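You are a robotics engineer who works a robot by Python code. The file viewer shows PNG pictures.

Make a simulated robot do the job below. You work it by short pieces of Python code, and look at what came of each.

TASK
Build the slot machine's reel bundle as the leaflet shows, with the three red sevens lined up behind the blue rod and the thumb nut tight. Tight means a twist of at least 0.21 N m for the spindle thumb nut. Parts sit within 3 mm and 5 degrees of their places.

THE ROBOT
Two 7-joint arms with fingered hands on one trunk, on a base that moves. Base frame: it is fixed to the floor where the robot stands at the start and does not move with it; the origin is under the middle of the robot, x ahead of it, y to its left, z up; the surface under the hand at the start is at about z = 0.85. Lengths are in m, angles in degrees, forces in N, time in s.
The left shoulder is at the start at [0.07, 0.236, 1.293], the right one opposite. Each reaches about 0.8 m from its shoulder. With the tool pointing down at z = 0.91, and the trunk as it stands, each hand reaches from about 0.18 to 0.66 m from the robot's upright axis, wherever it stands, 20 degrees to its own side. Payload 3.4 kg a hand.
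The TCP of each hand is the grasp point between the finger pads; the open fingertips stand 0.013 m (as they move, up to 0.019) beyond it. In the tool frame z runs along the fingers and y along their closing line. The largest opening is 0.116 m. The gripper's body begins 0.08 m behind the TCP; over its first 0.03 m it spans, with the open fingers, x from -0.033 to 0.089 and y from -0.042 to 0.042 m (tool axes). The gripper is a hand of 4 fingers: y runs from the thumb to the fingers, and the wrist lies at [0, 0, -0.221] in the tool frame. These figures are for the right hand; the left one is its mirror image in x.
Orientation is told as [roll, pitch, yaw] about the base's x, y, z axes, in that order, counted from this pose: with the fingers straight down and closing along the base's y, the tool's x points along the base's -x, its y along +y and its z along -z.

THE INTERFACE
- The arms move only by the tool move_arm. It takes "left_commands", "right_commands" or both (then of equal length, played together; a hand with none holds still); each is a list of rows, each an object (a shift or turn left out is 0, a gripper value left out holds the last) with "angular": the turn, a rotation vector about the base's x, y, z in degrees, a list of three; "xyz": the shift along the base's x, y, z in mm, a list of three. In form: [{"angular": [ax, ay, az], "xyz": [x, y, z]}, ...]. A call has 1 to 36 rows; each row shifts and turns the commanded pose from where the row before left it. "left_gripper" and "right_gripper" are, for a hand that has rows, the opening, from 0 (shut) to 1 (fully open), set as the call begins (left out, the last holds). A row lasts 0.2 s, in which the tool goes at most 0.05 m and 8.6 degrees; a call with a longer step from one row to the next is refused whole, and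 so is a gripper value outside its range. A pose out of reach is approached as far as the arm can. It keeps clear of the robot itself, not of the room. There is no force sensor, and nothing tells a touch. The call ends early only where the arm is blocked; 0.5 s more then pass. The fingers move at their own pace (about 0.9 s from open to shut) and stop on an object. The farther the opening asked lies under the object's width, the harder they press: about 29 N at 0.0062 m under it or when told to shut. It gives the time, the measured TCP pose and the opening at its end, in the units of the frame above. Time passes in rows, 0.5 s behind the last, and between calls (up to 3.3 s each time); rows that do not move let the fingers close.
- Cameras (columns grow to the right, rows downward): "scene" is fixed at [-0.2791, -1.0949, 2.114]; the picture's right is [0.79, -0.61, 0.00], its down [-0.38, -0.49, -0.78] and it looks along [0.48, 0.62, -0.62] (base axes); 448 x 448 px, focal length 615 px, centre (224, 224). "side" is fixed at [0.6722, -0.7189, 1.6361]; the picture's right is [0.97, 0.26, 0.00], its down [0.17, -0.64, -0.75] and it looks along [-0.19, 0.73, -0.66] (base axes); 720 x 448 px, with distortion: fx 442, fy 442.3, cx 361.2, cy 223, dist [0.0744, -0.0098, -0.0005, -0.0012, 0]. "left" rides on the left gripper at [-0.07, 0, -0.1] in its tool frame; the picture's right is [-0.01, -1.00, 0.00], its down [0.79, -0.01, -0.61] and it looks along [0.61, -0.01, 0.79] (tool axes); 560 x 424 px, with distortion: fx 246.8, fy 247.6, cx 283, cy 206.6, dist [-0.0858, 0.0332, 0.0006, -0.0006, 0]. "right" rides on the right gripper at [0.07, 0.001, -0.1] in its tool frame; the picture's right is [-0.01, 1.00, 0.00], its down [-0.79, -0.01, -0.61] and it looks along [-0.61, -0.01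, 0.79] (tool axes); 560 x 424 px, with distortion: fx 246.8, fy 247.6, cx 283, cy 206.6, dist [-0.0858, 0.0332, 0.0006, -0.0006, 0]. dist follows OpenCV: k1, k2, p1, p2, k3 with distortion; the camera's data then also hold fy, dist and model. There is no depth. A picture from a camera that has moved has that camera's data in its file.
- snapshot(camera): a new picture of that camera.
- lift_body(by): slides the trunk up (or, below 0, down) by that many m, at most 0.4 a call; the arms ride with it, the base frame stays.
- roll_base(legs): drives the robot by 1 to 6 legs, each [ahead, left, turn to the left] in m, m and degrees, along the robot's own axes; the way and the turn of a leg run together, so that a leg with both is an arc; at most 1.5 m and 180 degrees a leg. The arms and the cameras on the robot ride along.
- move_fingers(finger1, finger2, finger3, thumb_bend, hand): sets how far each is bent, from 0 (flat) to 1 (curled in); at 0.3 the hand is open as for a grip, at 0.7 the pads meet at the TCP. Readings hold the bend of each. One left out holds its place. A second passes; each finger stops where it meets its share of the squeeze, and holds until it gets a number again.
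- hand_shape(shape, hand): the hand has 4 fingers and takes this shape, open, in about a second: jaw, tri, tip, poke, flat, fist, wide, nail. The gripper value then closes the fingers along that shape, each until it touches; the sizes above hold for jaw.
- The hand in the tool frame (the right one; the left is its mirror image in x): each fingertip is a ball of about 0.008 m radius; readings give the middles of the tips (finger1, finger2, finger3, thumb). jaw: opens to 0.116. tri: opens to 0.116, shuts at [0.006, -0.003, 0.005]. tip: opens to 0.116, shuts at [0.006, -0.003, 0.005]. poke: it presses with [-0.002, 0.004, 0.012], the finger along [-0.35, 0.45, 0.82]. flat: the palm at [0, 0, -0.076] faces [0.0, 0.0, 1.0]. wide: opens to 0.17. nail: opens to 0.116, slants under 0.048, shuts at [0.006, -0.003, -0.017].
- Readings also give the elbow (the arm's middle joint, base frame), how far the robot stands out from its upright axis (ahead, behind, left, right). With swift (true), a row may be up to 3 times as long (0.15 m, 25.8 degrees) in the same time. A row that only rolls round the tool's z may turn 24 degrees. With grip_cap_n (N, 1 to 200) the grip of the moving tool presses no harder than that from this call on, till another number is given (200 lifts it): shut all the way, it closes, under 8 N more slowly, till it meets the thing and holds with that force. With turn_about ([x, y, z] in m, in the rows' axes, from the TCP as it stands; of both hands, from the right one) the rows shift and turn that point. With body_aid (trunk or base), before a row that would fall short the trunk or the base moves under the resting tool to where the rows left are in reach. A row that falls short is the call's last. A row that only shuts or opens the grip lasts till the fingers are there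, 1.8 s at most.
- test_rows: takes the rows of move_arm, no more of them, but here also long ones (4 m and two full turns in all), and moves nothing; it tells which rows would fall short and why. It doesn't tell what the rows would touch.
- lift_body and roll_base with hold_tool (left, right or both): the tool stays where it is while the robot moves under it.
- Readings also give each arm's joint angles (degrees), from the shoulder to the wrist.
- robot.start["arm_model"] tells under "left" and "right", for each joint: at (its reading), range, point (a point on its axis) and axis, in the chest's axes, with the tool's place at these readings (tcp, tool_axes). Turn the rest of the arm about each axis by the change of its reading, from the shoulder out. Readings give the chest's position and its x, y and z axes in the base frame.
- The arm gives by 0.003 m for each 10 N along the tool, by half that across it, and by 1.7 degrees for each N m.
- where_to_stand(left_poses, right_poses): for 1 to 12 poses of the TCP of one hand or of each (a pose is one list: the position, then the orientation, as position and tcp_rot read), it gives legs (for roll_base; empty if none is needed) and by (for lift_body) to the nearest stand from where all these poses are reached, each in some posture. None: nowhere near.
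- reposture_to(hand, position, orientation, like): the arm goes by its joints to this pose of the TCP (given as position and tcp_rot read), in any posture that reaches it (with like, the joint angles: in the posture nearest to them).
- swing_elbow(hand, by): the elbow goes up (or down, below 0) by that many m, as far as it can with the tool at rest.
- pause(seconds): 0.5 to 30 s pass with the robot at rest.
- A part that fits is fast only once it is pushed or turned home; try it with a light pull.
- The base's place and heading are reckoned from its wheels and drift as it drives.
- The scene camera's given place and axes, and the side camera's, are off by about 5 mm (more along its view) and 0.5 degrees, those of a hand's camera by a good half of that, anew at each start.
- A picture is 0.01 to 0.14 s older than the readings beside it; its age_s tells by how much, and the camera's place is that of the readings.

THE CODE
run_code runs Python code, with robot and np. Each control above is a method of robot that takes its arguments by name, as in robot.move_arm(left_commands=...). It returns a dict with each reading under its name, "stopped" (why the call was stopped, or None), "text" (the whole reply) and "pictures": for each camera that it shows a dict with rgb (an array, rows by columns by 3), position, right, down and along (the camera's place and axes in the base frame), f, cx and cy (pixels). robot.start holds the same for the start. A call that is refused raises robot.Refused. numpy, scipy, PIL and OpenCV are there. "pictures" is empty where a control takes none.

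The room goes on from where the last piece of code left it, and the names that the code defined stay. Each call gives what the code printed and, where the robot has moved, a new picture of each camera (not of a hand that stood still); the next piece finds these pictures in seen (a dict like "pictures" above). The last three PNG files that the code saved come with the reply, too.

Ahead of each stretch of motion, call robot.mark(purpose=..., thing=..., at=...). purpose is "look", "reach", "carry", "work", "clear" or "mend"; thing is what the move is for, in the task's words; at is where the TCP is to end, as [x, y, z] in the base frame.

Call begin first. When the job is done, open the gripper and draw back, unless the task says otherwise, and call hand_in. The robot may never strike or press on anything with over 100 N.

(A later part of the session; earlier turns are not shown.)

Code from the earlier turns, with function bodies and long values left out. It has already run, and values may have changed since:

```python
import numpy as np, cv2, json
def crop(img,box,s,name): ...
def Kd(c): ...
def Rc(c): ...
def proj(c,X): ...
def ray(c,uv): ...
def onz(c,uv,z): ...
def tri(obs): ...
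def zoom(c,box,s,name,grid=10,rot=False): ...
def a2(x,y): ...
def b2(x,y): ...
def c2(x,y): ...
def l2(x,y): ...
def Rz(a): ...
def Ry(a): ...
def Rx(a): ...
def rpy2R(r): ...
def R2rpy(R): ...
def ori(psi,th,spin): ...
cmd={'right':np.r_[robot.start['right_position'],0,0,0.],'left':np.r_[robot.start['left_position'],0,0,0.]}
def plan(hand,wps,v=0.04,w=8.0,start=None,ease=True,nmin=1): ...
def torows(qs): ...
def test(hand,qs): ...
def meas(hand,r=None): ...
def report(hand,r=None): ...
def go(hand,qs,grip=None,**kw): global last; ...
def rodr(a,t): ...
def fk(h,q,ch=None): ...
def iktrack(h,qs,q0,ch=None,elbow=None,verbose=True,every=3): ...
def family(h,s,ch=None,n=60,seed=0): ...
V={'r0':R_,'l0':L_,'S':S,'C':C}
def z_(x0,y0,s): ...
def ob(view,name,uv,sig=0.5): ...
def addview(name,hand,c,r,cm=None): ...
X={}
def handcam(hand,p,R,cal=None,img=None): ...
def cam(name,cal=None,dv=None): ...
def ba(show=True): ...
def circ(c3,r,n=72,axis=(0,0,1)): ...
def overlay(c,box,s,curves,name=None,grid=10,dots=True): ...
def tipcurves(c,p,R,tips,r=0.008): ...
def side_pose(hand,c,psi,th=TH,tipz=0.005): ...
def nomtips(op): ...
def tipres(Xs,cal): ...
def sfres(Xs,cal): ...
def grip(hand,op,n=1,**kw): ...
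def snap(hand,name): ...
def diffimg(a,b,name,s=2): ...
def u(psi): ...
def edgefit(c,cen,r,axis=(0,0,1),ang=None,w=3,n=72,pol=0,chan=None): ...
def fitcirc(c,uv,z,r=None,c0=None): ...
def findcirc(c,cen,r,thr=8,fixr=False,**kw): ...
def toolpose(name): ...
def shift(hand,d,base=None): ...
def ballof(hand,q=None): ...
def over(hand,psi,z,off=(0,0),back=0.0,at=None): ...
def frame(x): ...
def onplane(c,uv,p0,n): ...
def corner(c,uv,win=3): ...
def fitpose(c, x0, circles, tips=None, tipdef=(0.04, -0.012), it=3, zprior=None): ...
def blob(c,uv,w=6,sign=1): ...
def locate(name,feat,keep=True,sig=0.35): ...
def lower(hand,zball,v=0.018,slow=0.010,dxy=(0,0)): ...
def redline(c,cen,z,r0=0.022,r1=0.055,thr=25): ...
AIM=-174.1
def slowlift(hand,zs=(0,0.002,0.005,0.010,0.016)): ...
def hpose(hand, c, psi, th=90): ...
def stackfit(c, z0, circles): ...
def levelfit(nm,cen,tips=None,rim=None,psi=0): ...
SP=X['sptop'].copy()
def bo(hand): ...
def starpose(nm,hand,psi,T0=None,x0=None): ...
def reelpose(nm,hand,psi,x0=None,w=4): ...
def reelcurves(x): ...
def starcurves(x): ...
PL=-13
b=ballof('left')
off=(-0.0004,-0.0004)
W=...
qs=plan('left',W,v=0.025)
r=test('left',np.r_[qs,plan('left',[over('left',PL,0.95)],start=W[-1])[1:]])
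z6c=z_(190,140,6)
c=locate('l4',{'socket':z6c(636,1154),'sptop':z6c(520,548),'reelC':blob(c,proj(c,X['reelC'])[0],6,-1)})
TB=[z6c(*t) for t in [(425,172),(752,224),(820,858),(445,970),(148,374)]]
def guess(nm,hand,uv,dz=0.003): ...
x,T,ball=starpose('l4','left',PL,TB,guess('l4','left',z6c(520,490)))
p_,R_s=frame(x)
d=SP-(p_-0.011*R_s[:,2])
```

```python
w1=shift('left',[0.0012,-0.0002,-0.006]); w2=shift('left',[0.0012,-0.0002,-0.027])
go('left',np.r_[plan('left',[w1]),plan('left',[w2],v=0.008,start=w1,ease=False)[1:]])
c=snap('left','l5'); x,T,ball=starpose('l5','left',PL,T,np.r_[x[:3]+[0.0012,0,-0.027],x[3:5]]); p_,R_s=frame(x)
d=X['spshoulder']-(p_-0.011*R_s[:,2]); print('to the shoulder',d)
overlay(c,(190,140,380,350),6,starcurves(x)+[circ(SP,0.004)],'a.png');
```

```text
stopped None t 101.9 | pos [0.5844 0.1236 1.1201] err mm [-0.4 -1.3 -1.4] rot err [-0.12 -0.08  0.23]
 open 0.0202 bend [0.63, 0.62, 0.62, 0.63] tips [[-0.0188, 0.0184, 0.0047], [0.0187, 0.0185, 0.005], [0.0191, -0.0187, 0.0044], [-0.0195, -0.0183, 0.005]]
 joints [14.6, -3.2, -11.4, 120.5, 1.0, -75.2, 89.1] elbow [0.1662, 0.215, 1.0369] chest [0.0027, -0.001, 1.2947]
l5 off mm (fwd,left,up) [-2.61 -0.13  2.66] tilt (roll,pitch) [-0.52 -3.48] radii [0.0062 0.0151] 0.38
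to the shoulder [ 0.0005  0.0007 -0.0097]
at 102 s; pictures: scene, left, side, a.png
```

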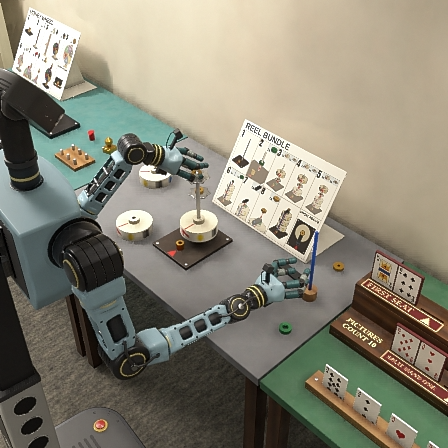

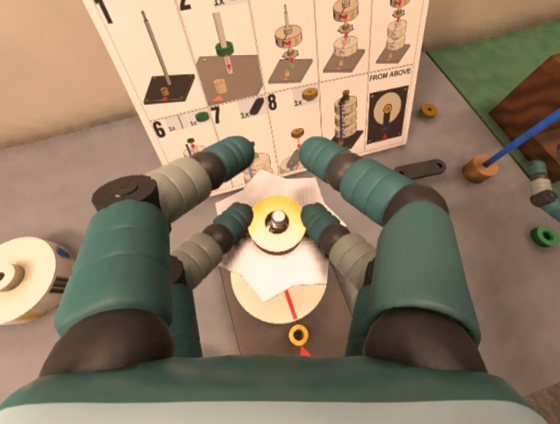

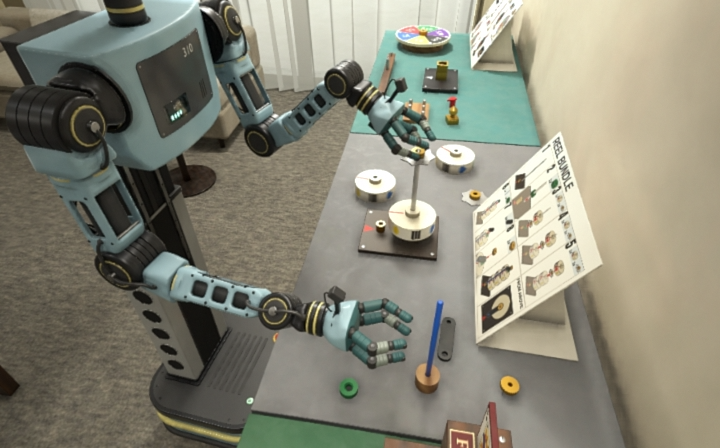

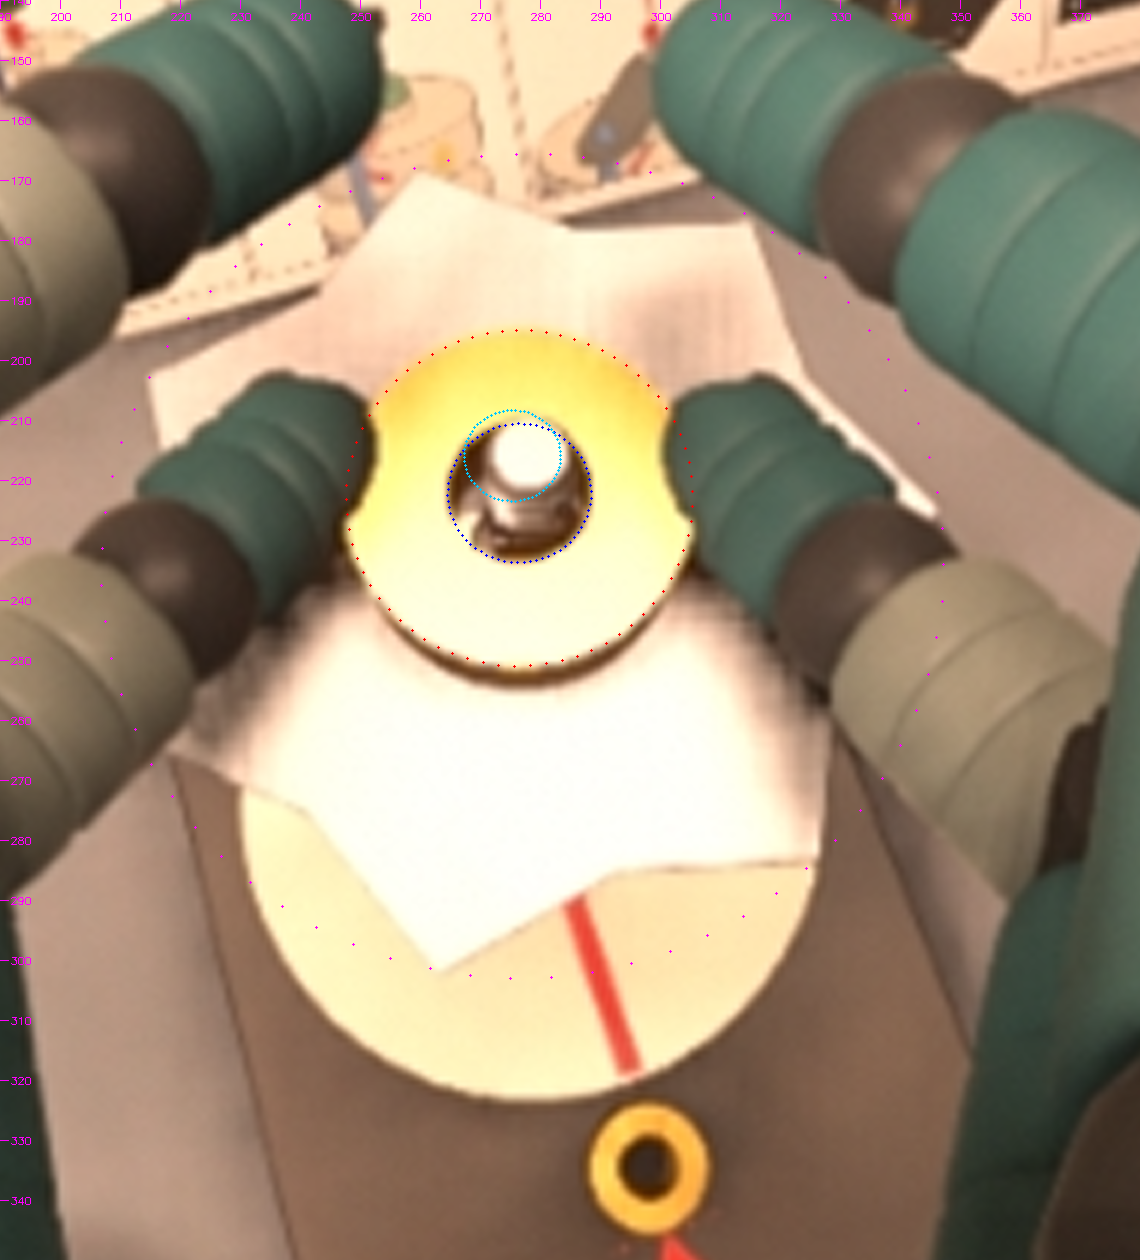

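```python
w1=shift('left',[0.0003,-0.0004,-0.003]); w2=shift('left',[0.0005,-0.0004,-0.028])
go('left',np.r_[plan('left',[w1]),plan('left',[w2],v=0.006,start=w1,ease=False)[1:]])
c=snap('left','l6'); x,T,ball=starpose('l6','left',PL,T,np.r_[x[:3]+[0.0005,0,-0.028],x[3:5]]); p_,R_s=frame(x)
print(x[:3]-SP)
if (x[2]-ball[2])<0.0045 and abs(x[3])<6 and abs(x[4])<6:
    lower('left',0.9500)
    c=snap('left','l7'); p,R=toolpose('l7'); x,T,ball=starpose('l7','left',PL,T,np.r_[SP[:2],(p+R@bo('left'))[2]+0.0026,0,0]); print(x[:3])
overlay(c,(190,140,380,350),6,starcurves(x),'a.png');
```

```text
stopped None t 103.8 | pos [0.5851 0.1235 1.0935] err mm [-0.2 -1.   0. ] rot err [-0.12  0.13  0.14]
 open 0.0202 bend [0.63, 0.62, 0.62, 0.63] tips [[-0.0188, 0.0184, 0.0047], [0.0187, 0.0185, 0.005], [0.0191, -0.0187, 0.0044], [-0.0195, -0.0183, 0.005]]
 joints [11.2, -2.8, -11.4, 118.6, 0.9, -70.0, 88.8] elbow [0.1501, 0.2176, 1.0292] chest [0.0027, -0.0011, 1.2947]
l6 off mm (fwd,left,up) [-3.14 -0.07  2.7 ] tilt (roll,pitch) [-1.01 -3.84] radii [0.0062 0.0151] 0.42
[-0.0001 -0.0002 -0.0334]
stopped None t 106.3 | pos [0.5859 0.1232 0.9709] err mm [ 0.6 -1.3  1.9] rot err [-0.26 -0.25 -0.05]
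 open 0.0198 bend [0.63, 0.63, 0.62, 0.63] tips [[-0.0188, 0.0184, 0.0047], [0.0192, 0.0179, 0.0054], [0.0191, -0.0187, 0.0044], [-0.0195, -0.0183, 0.005]]
 joints [1.1, -0.7, -11.4, 105.5, 1.6, -46.2, 87.9] elbow [0.1008, 0.2272, 1.0196] chest [0.0027, -0.0017, 1.2931]
l7 off mm (fwd,left,up) [-3.26 -0.44  2.66] tilt (roll,pitch) [-1.57 -4.07] radii [0.0064 0.0153] 0.31
[0.578  0.1252 0.9535]
at 106 s; pictures: scene, left, side, a.png
```

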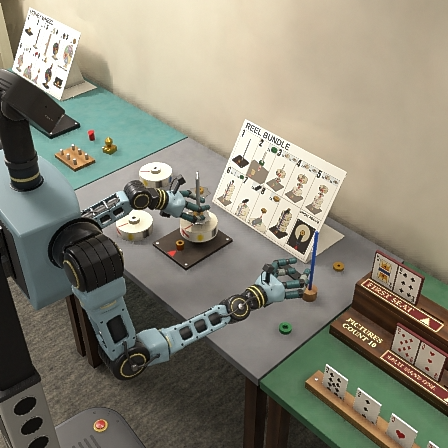

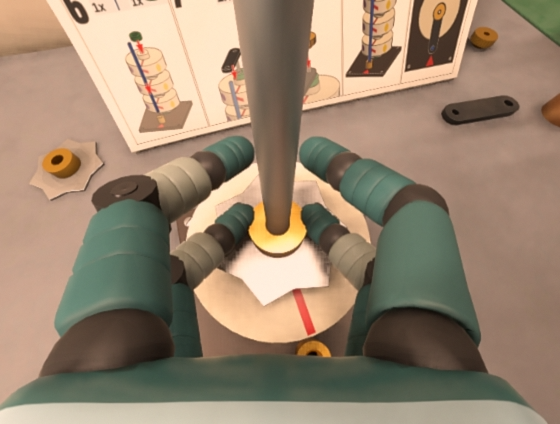

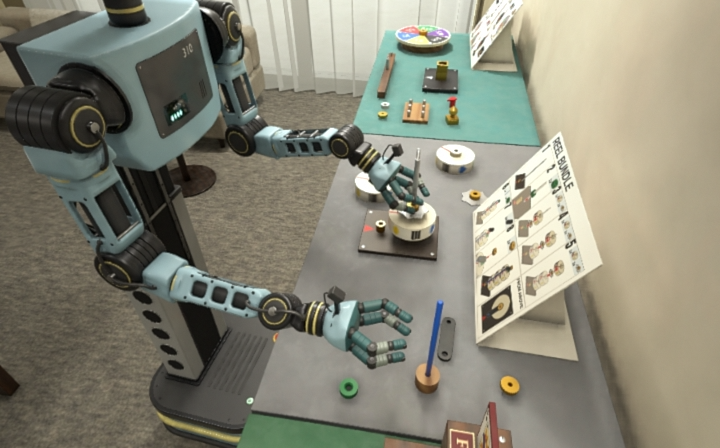

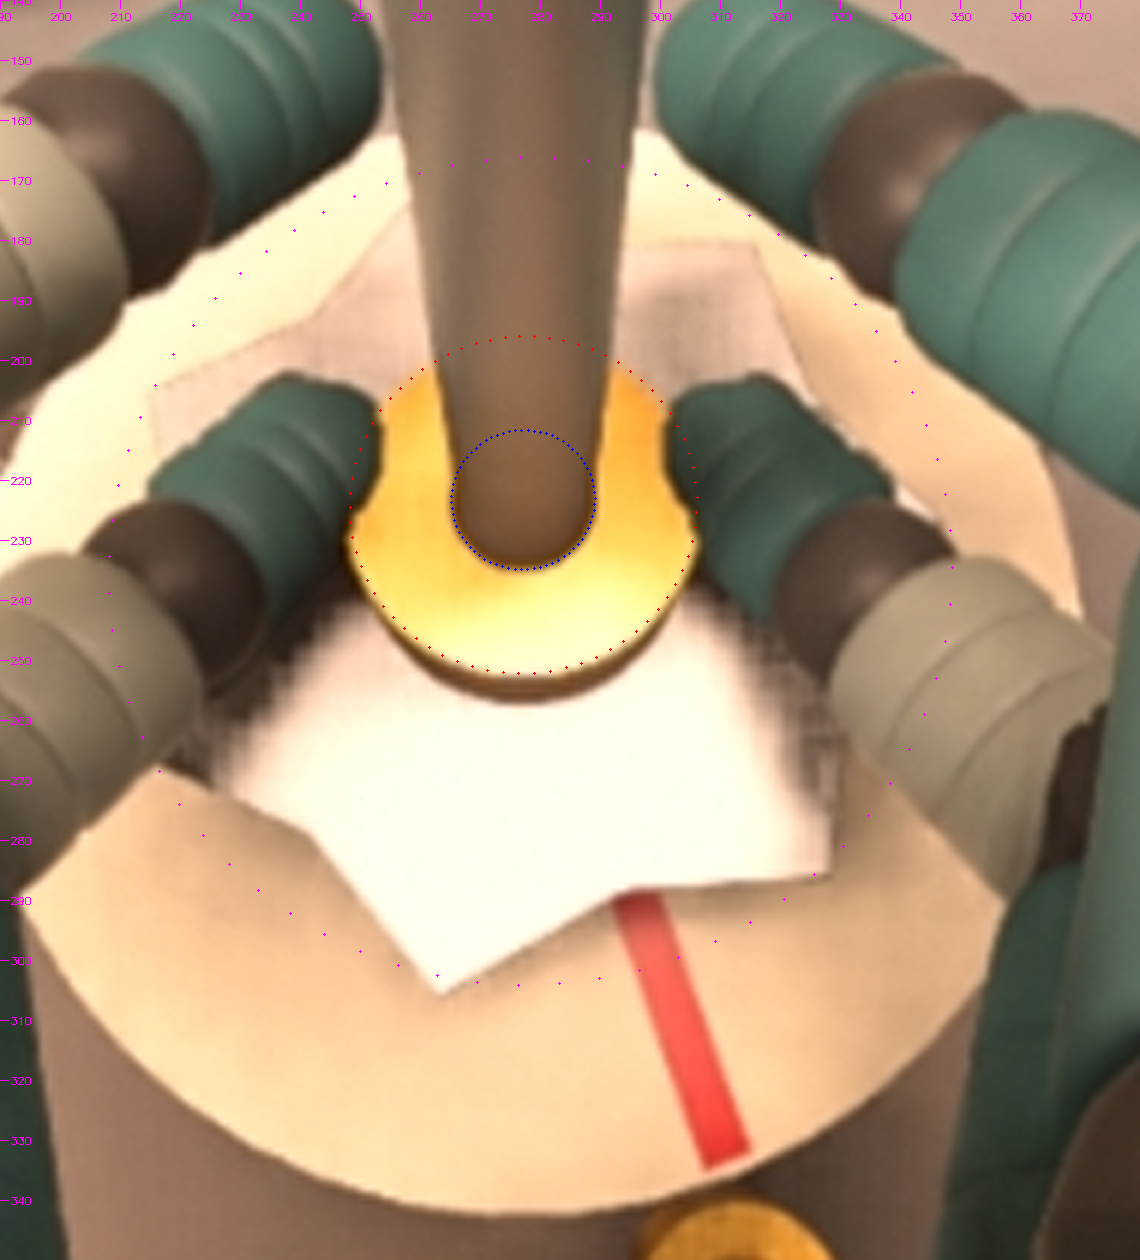

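```python
rB=X['reelB'].copy(); pg=-20; b=ballof('left')
w1=side_pose('left',b-0.008*u(PL)+[0,0,0.013],PL); w2=side_pose('left',b-0.055*u(PL)+[0,0,0.03],PL)
W=[w1,w2,side_pose('left',rB+[0.015,-0.04,0.06],pg+1),side_pose('left',rB+[0,0,0.013],pg)]
qs=plan('left',W,v=0.028); r=test('left',qs)
robot.mark(purpose='clear',thing='star wheel',at=[float(x) for x in w2[:3]])
grip('left',0.054)
k=int(np.argmin(np.linalg.norm(qs[:,:3]-w2[:3],axis=1)))
go('left',qs[:k+1])
c=snap('left','l8'); print('reel 1 line',redline(c,SP,0.9226,r0=0.043,r1=0.056), stackfit(c,0.953,[(0.0151,0,PL+np.r_[120:241:5]),(0.0584,-0.030,PL+np.r_[150:211:3])]))
robot.mark(purpose='reach',thing='reel',at=[float(x) for x in side_pose('left',rB-[0,0,0.005],pg)[:3]])
go('left',qs[k:])
c=snap('left','l9'); x,ball,rl=reelpose('l9','left',pg,np.r_[rB,0,0])
overlay(c,(140,90,420,350),4,reelcurves(x),'a.png'); zoom(V['l8'],(140,60,420,350),4,'b.png');
```

```text
11 rows: every row is in reach
left fingertips at the last pose, as now bent (base frame): [[0.467, 0.303, 0.944], [0.449, 0.31, 0.912], [0.437, 0.275, 0.912], [0.455, 0.269, 0.944]]
stopped None t 108.7 | pos [0.5849 0.1257 0.9677] err mm [-0.4  1.2 -1.3] rot err [-0.2   0.04  0.05]
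 open 0.0542 bend [0.52, 0.51, 0.5, 0.52] tips [[-0.0188, 0.0348, 0.0054], [0.0194, 0.0364, 0.0051], [0.019, -0.0374, 0.005], [-0.0187, -0.0346, 0.0045]]
 joints [1.1, -0.6, -11.4, 105.4, 1.7, -46.5, 87.9] elbow [0.1021, 0.2291, 1.0205] chest [0.002, 0.0001, 1.2932]
stopped None t 110.0 | pos [0.5324 0.1343 0.9996] err mm [ 1.6 -2.9  0.6] rot err [-0.2   0.04  0.05]
 open 0.0537 bend [0.52, 0.51, 0.51, 0.52] tips [[-0.0188, 0.0348, 0.0054], [0.0189, 0.035, 0.0053], [0.0196, -0.0363, 0.0051], [-0.0187, -0.0346, 0.0045]]
 joints [-8.2, 1.7, -11.7, 121.4, 1.4, -52.9, 88.7] elbow [0.0592, 0.238, 1.0159] chest [0.0021, -0.0001, 1.293]
reel 1 line (np.float64(-172.77), 148) [(np.float64(0.9566), np.float64(0.0157), np.float64(0.46)), (np.float64(0.9353), np.float64(0.0602), np.float64(2.52))]
stopped None t 112.7 | pos [0.4451 0.2914 0.9308] err mm [-3.3  0.2  0. ] rot err [-0.13 -0.06  0.13]
 open 0.0537 bend [0.52, 0.51, 0.51, 0.52] tips [[-0.0188, 0.0348, 0.0054], [0.0189, 0.035, 0.0053], [0.0196, -0.0363, 0.0051], [-0.0187, -0.0346, 0.0045]]
 joints [-34.5, 34.1, 8.4, 119.7, 52.1, -26.4, 67.7] elbow [-0.034, 0.3932, 1.095] chest [0.0014, 0.0007, 1.2928]
l9 off mm (fwd,left,up) [  2.56  -0.77 -12.51] tilt (roll,pitch) [-0.06 -0.15] radii [0.0062 0.0584] 0.17 line (np.float64(-176.57), 684) at [0.4446 0.2914 0.8989]
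at 113 s; pictures: scene, right, left, side, a.png, b.png
```

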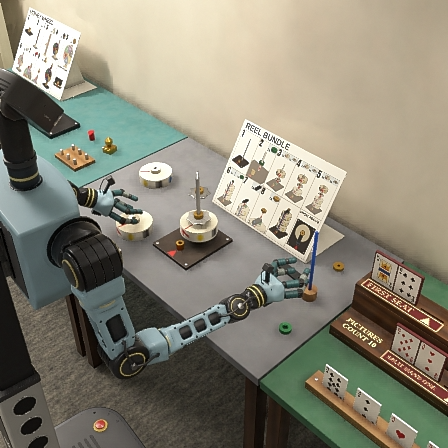

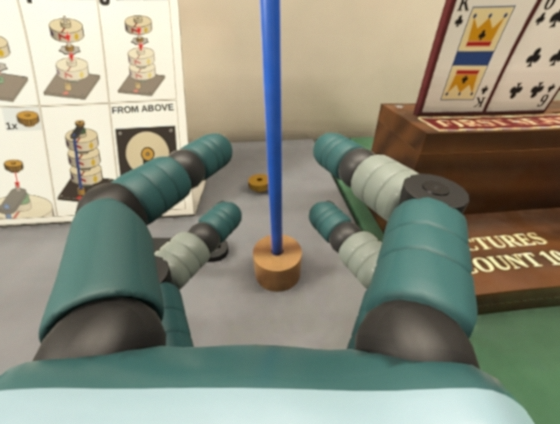

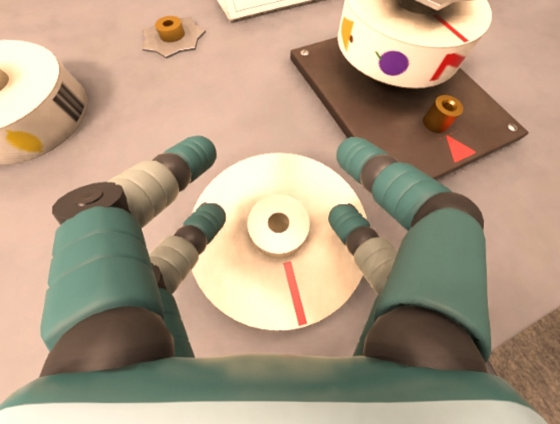

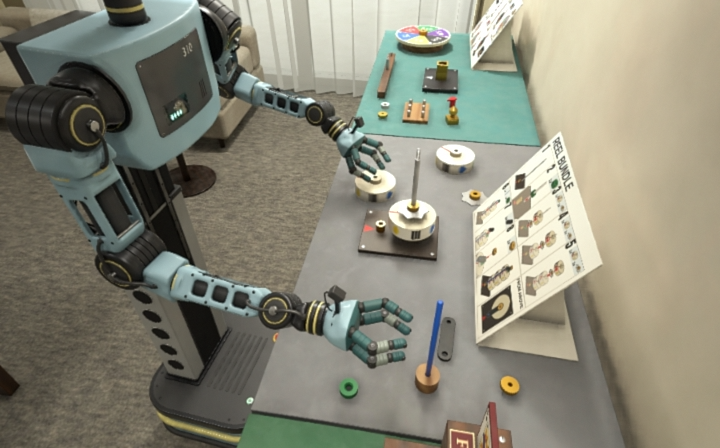

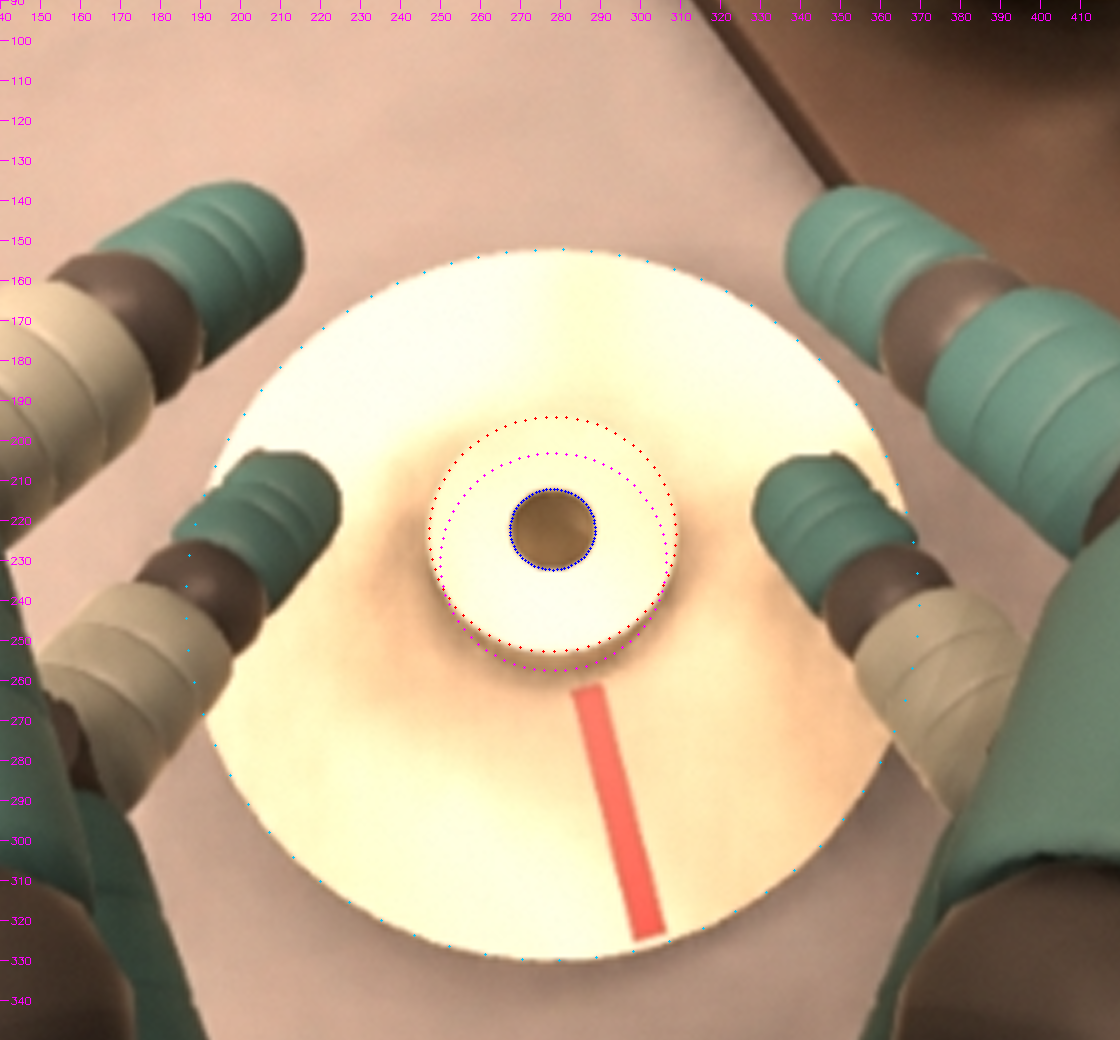

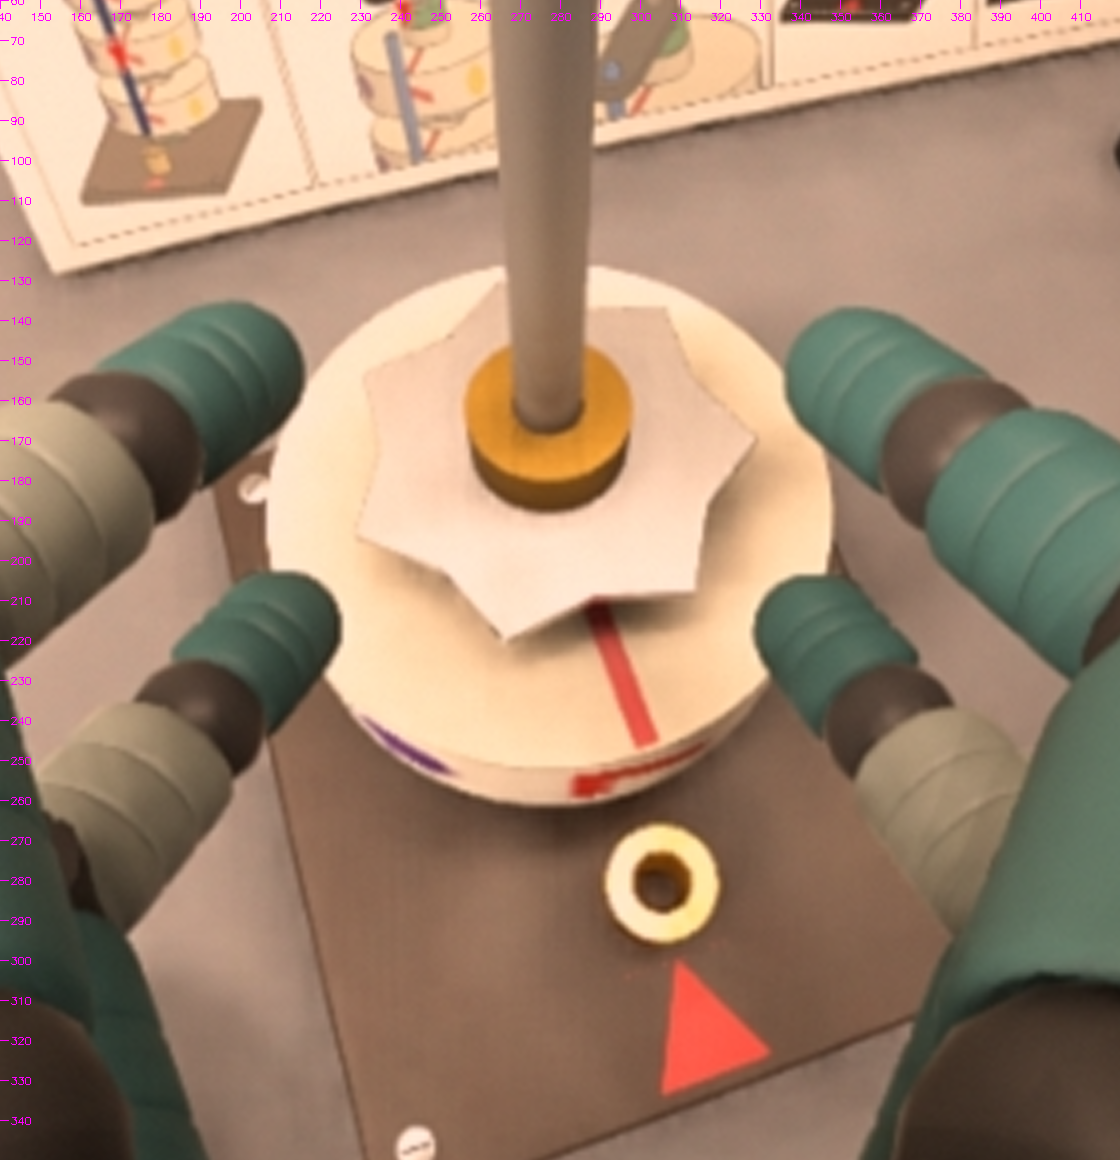

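```python
def redline(c,cen,z,r0=0.025,r1=0.054,thr=None,near=None):
    img=c['rgb'].astype(float); m=(img[:,:,0]-img[:,:,1])/(img[:,:,0]+25)
    pp_=proj(c,circ(np.r_[cen[:2],z],0.06)); x0,y0=np.maximum(pp_.min(0).astype(int),0); x1,y1=np.minimum(pp_.max(0).astype(int)+1,[img.shape[1],img.shape[0]])
    yy,xx=np.mgrid[y0:y1,x0:x1]; uv=np.c_[xx.ravel(),yy.ravel()]; w=m[y0:y1,x0:x1].ravel()
    d=onz(c,uv,z)[:,:2]-cen[:2]; zc=d[:,0]+1j*d[:,1]; r=np.abs(zc); k=(r>r0)&(r<r1)
    if near is not None: k&=np.abs(np.angle(zc*np.exp(-1j*np.radians(near))))<0.3
    med=np.median(w[k]); w=np.clip(w-(med+0.5*(np.percentile(w[k],99.5)-med)),0,None); k&=w>0
    if k.sum()<3: return None
    a=np.angle((w[k]*zc[k]).sum()); k&=np.abs(np.angle(zc*np.exp(-1j*a)))<0.2
    return float(round(np.degrees(np.angle((w[k]*zc[k]).sum())),2)),int(k.sum())
z4c=z_(140,60,4)
c=locate('l8',{'socket':z4c(662,882),'s2':z4c(415,1145),'s3':z4c(255,488)})
print('reel 1 line',redline(c,SP,0.9226,r0=0.043,r1=0.055,near=AIM), stackfit(c,0.953,[(0.0151,0,PL+np.r_[0:360:5]),(0.0584,-0.030,PL+np.r_[15:50:3,-50:-15:3,170:191:3])]))
print('r25',redline(cam('r25'),SP,0.9226))
c=cam('l9'); x,ball,rl=reelpose('l9','left',pg,np.r_[rB,0,0]); print(redline(cam('l1'),X['reelC'],0.885,near=146))
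```

```text
located l8 [-0.34  0.34 -0.56] [-0.    0.04  0.01] res [-0.2 -0.2  0.   0.2  0.2  0.2]
reel 1 line (-173.37, 97) [(np.float64(0.954), np.float64(0.0151), np.float64(0.43)), (np.float64(0.9244), np.float64(0.0583), np.float64(0.45))]
r25 (-173.9, 231)
l9 off mm (fwd,left,up) [  2.56  -0.77 -12.51] tilt (roll,pitch) [-0.06 -0.15] radii [0.0062 0.0584] 0.17 line (174.48, 439) at [0.4446 0.2914 0.8989]
(145.38, 103)
at 113 s; pictures: none, as the robot has not moved
```

```python
d=x[:3]-[0,0,0.0046]-0.0005*u(pg)-ball; print(d)
go('left',plan('left',[shift('left',d)],v=0.007))
c=snap('left','l10'); x,ball,rl=reelpose('l10','left',pg)
e_=x[:3]-[0,0,0.0046]-0.0005*u(pg)-ball; e_[2]=np.clip(e_[2],-0.001,0.001); e_*=0.7; print(e_)
q=shift('left',e_)
go('left',np.array([cmd['left'],q,q,q,q,q]),grip=0.026/0.116)
slowlift('left')
c=snap('left','l11'); x,ball,rl=reelpose('l11','left',pg)
overlay(c,(180,120,380,350),4,reelcurves(x),'a.png');
```

```text
[ 0.0017 -0.0014 -0.0171]
stopped None t 113.9 | pos [0.448  0.2897 0.9137] err mm [-2.1 -0.1  0. ] rot err [-0.13 -0.06  0.13]
 open 0.0537 bend [0.52, 0.51, 0.51, 0.52] tips [[-0.0188, 0.0348, 0.0054], [0.0189, 0.035, 0.0053], [0.0196, -0.0363, 0.0051], [-0.0187, -0.0346, 0.0045]]
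 joints [-33.0, 34.0, 5.8, 116.5, 52.7, -24.0, 66.0] elbow [-0.0285, 0.3917, 1.0896] chest [0.0014, 0.0008, 1.2928]
l10 off mm (fwd,left,up) [-0.29  0.68  3.21] tilt (roll,pitch) [ 0.2  -0.11] radii [0.0062 0.0584] 0.15 line (174.45, 539) at [0.4444 0.292  0.8976]
[-0.0004  0.0006 -0.0007]
stopped None t 115.4 | pos [0.4484 0.2896 0.9139] err mm [-1.3 -0.8  0.9] rot err [-0.08 -0.08  0.21]
 open 0.0247 bend [0.61, 0.59, 0.59, 0.62] tips [[-0.0194, 0.0206, 0.0043], [0.0189, 0.024, 0.0064], [0.0195, -0.0238, 0.006], [-0.0189, -0.0212, 0.0048]]
 joints [-33.0, 34.3, 5.8, 116.2, 53.1, -23.7, 65.8] elbow [-0.0249, 0.3925, 1.0901] chest [0.0014, 0.0005, 1.2938]
stopped None t 116.9 | pos [0.4496 0.29   0.9279] err mm [-0.1 -0.4 -1.1] rot err [-0.17 -0.04  0.34]
 open 0.0252 bend [0.61, 0.59, 0.6, 0.62] tips [[-0.0192, 0.0219, 0.0051], [0.0195, 0.0234, 0.0054], [0.0185, -0.0233, 0.0051], [-0.0189, -0.0212, 0.0048]]
 joints [-33.5, 33.7, 7.7, 119.0, 51.8, -26.5, 67.6] elbow [-0.0309, 0.3905, 1.0902] chest [0.0023, 0.0011, 1.2946]
l11 off mm (fwd,left,up) [0.27 0.06 4.28] tilt (roll,pitch) [ 0.   -0.72] radii [0.0062 0.0584] 0.12 line (174.42, 555) at [0.4457 0.2918 0.9133]
at 117 s; pictures: scene, right, left, side, a.png
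```

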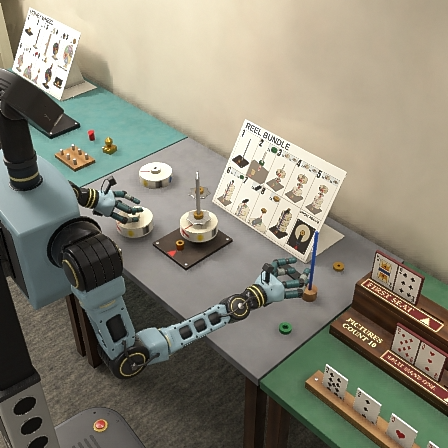

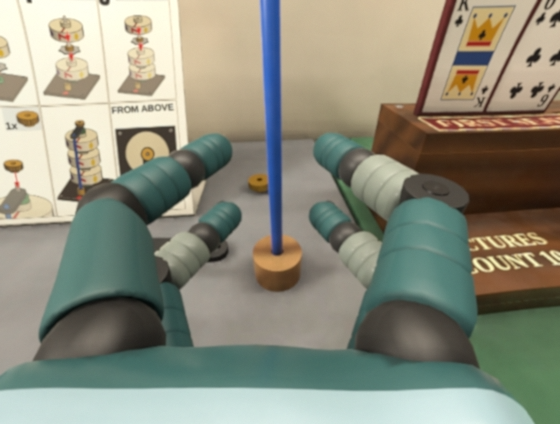

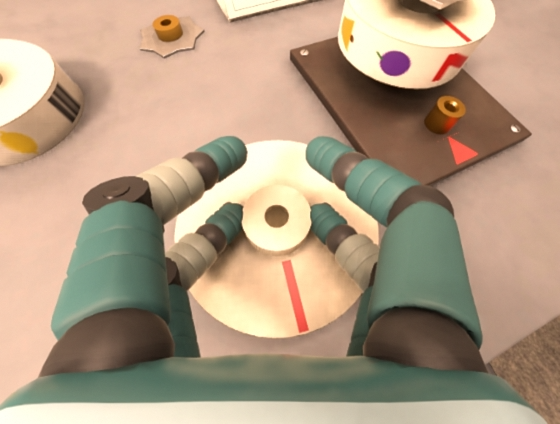

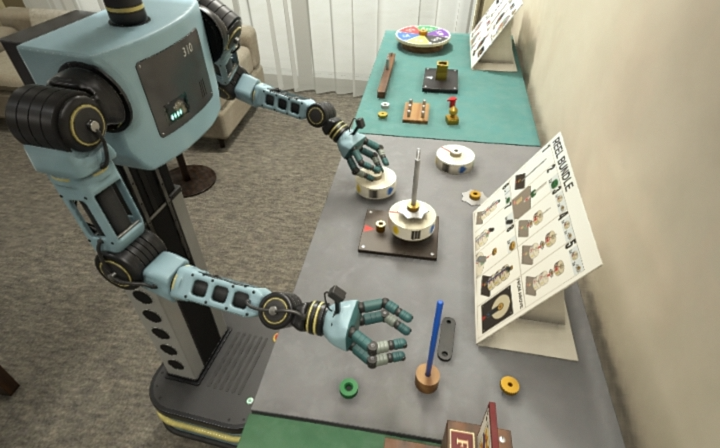

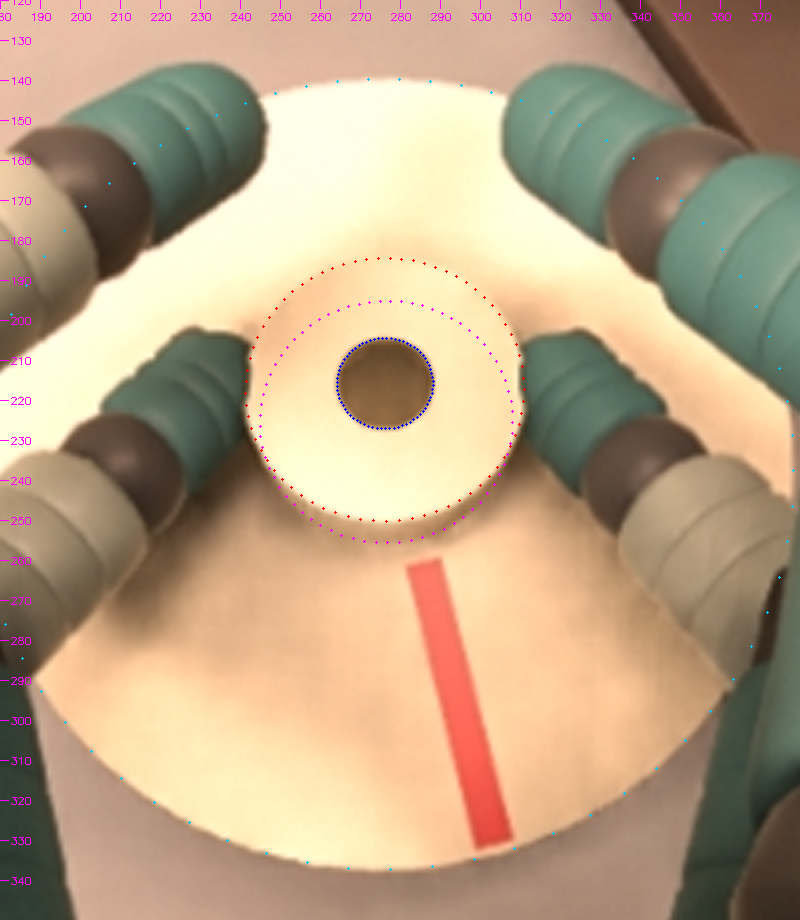

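```python
pp=pg+((AIM-rl[0]+180)%360-180); print(pp); off=(0.0008,0.0001); b=ballof('left')
W=[side_pose('left',b+[0.004,0,0.04],pg),side_pose('left',[0.50,0.27,1.10],-15),over('left',pp-1,1.168,off,at=SP+[-0.035,0.078,0]),over('left',pp,1.168,off,at=SP+[-0.006,0.015,0]),over('left',pp,1.162,off)]
qs=plan('left',W,v=0.025)
for q in qs: 
    bb=ballof('left',q); print(np.round([np.linalg.norm(bb[:2]-SP[:2]),bb[2]],3),end=' ')
r=test('left',np.r_[qs,plan('left',[over('left',pp,1.0)],start=W[-1])[1:]])
if 'short' not in r['text']:
    robot.mark(purpose='carry',thing='reel',at=[float(x) for x in over('left',pp,1.0)[:3]])
    go('left',qs)
    c=snap('left','l12')
    c=locate('l12',{'nut':blob(c,proj(c,X['nut'])[0],3,-1),'reelC':blob(c,proj(c,X['reelC'])[0],5,-1),'greenB':blob(c,proj(c,X['greenB'])[0],3,-1)},keep=False,sig=0.7)
    x,ball,rl=reelpose('l12','left',pp); p_,R_s=frame(x); print('bottom to spindle',SP-(p_-0.048*R_s[:,2]),'ball vs cmd',ball-ballof('left'))
    overlay(c,(180,120,380,350),4,reelcurves(x)+[circ(SP,0.004)],'a.png')
```

```text
-8.519999999999982
[0.213 0.91 ] [0.212 0.922] [0.211 0.947] [0.208 0.971] [0.203 0.995] [0.196 1.019] [0.189 1.042] [0.18  1.064] [0.171 1.086] [0.16  1.108] [0.146 1.128] [0.129 1.146] [0.109 1.161] [0.086 1.168] [0.061 1.168] [0.036 1.168] [0.012 1.167] [0.001 1.162] 23 rows: every row is in reach
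left fingertips at the last pose, as now bent (base frame): [[0.6, 0.143, 1.032], [0.581, 0.148, 1.0], [0.575, 0.103, 1.0], [0.594, 0.102, 1.032]]
stopped None t 120.9 | pos [0.5824 0.1249 1.1804] err mm [ 0.  -0.3 -0.6] rot err [0.31 0.05 0.04]
 open 0.0255 bend [0.61, 0.6, 0.6, 0.62] tips [[-0.0192, 0.0219, 0.0051], [0.0188, 0.0213, 0.0047], [0.0185, -0.0233, 0.0051], [-0.0189, -0.0212, 0.0048]]
 joints [34.3, 21.9, -28.9, 122.0, 10.9, -85.0, 120.5] elbow [0.2416, 0.326, 1.0913] chest [0.0028, -0.0007, 1.2926]
located l12 [ 0.02 -0.17 -0.25] [-0.03  0.01  0.02] res [-0.2  0.1  0.3  0.1  0.1 -0.2]
l12 off mm (fwd,left,up) [-0.11 -0.21  5.2 ] tilt (roll,pitch) [ 0.5  -1.82] radii [0.0062 0.0584] 0.16 line (-174.13, 558) at [0.5776 0.1252 1.1661]
bottom to spindle [-0.0011  0.0005 -0.0077] ball vs cmd [ 0.0005 -0.0006 -0.0011]
at 121 s; pictures: scene, right, left, side, a.png
```

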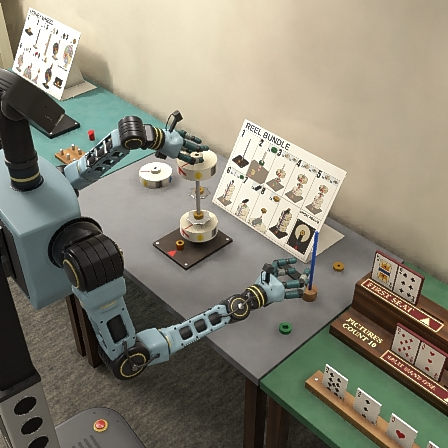

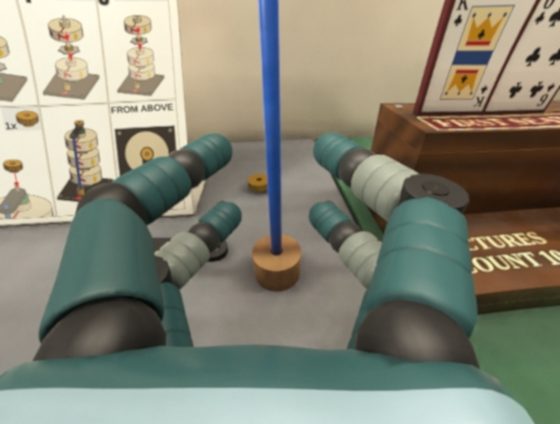

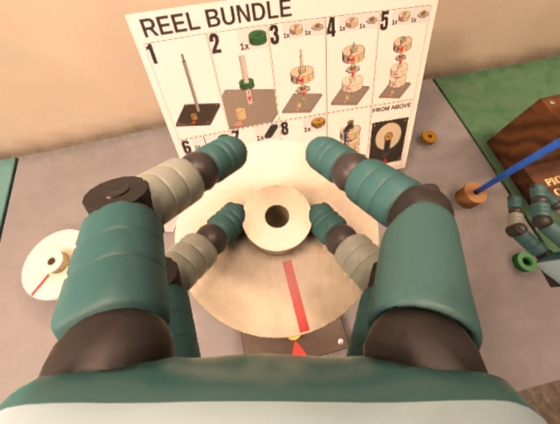

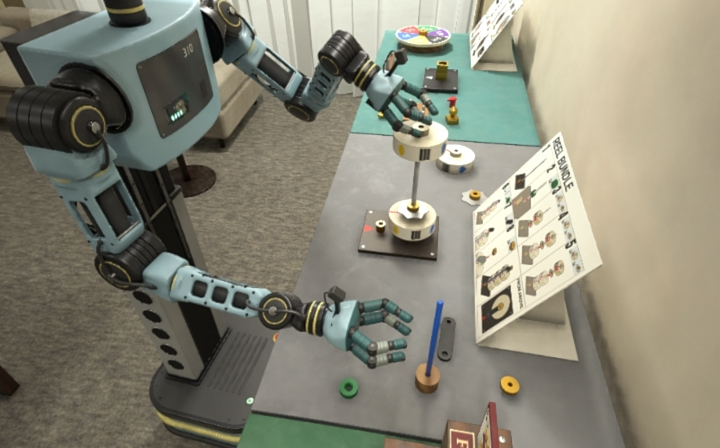

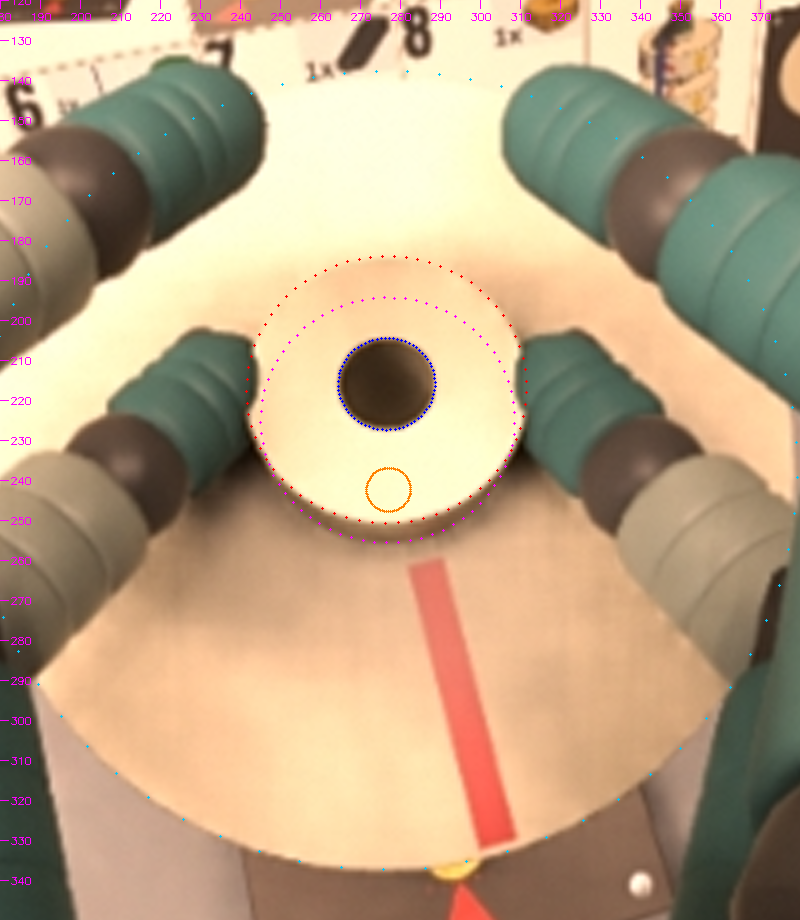

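```python
b=ballof('left')
w1=shift('left',[-0.0004,0.0003,-0.005]); w2=shift('left',[0.0002,0.0004,1.100-b[2]])
go('left',np.r_[plan('left',[w1]),plan('left',[w2],v=0.007,start=w1,ease=False)[1:]])
c=snap('left','l13'); x,ball,rl=reelpose('l13','left',pp)
overlay(c,(180,120,380,350),4,reelcurves(x)+[circ(SP,0.004)],'a.png');
```

```text
stopped None t 123.4 | pos [0.5834 0.1238 1.1191] err mm [ 0.8 -1.8  0.1] rot err [ 0.26  0.06 -0.05]
 open 0.0252 bend [0.61, 0.6, 0.6, 0.62] tips [[-0.0192, 0.0219, 0.0051], [0.0188, 0.0213, 0.0047], [0.0187, -0.0226, 0.0049], [-0.0189, -0.0212, 0.0048]]
 joints [25.9, 24.0, -30.9, 120.4, 6.0, -75.2, 122.6] elbow [0.204, 0.3344, 1.0731] chest [0.0026, -0.0006, 1.2928]
l13 off mm (fwd,left,up) [-0.01 -0.22  3.75] tilt (roll,pitch) [0.94 0.62] radii [0.0059 0.0584] 0.72 line (-174.31, 557) at [0.5782 0.125  1.1036]
at 123 s; pictures: scene, left, side, a.png
```

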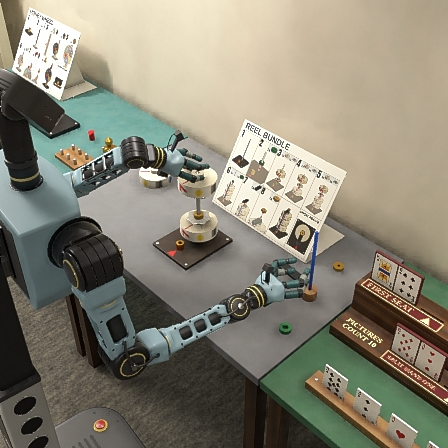

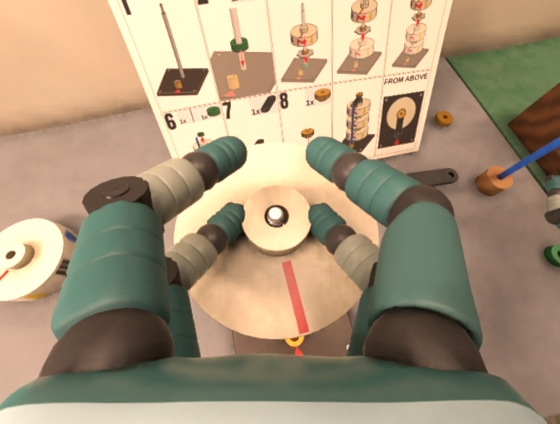

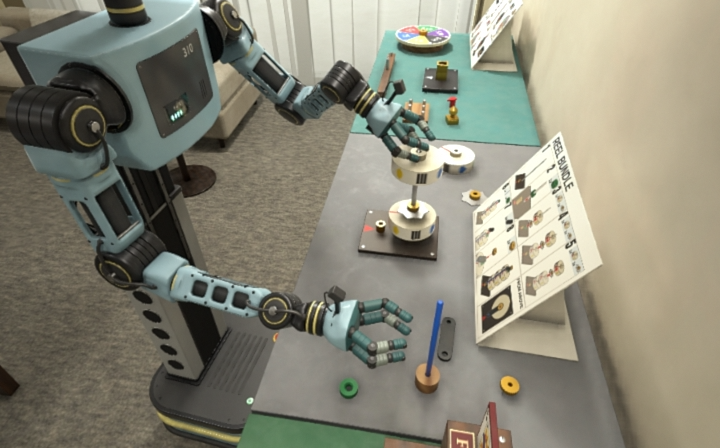

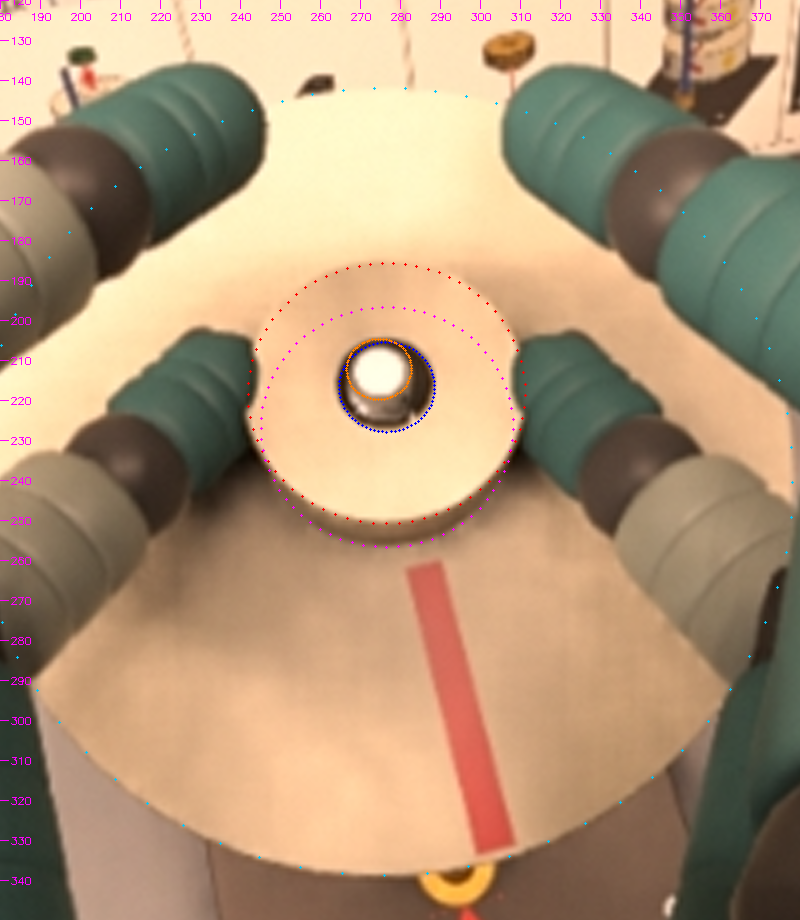

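```python
w1=shift('left',[0,0.0007,-0.024]); go('left',np.r_[plan('left',[w1],v=0.008,ease=False),plan('left',[shift('left',[0,0.0007,1.008-ballof('left')[2]])],v=0.017,start=w1)[1:],[shift('left',[0,0.0007,z-ballof('left')[2]]) for z in (1.0035,1.0002)]])
c=snap('left','l14'); p,R=toolpose('l14'); ball=p+R@bo('left')
cen,r,e,uv=findcirc(c,np.r_[SP[:2],ball[2]+0.004-0.0139],0.0584,ang=pp+np.r_[-16:-9:2,10:17:2,150:211:3],w=5); print(cen,r,e,ball,redline(c,cen,cen[2]))
overlay(c,(150,100,410,350),4,reelcurves(np.r_[cen+[0,0,0.0139],0,0]),'a.png');
```

```text
stopped None t 126.2 | pos [0.5831 0.1239 1.0203] err mm [ 0.5 -2.4  1.1] rot err [ 0.15 -0.02 -0.12]
 open 0.0252 bend [0.61, 0.6, 0.6, 0.62] tips [[-0.0192, 0.0219, 0.0051], [0.0188, 0.0213, 0.0047], [0.0187, -0.0226, 0.0049], [-0.0189, -0.0212, 0.0048]]
 joints [15.5, 25.4, -33.9, 112.4, -2.6, -58.4, 127.3] elbow [0.1637, 0.3406, 1.0549] chest [0.0024, 0.0004, 1.2929]
[0.5791 0.1256 0.9907] 0.05925888028599898 0.05868982867595838 [0.578  0.1257 1.0006] (-174.41, 554)
at 126 s; pictures: scene, right, left, side, a.png
```

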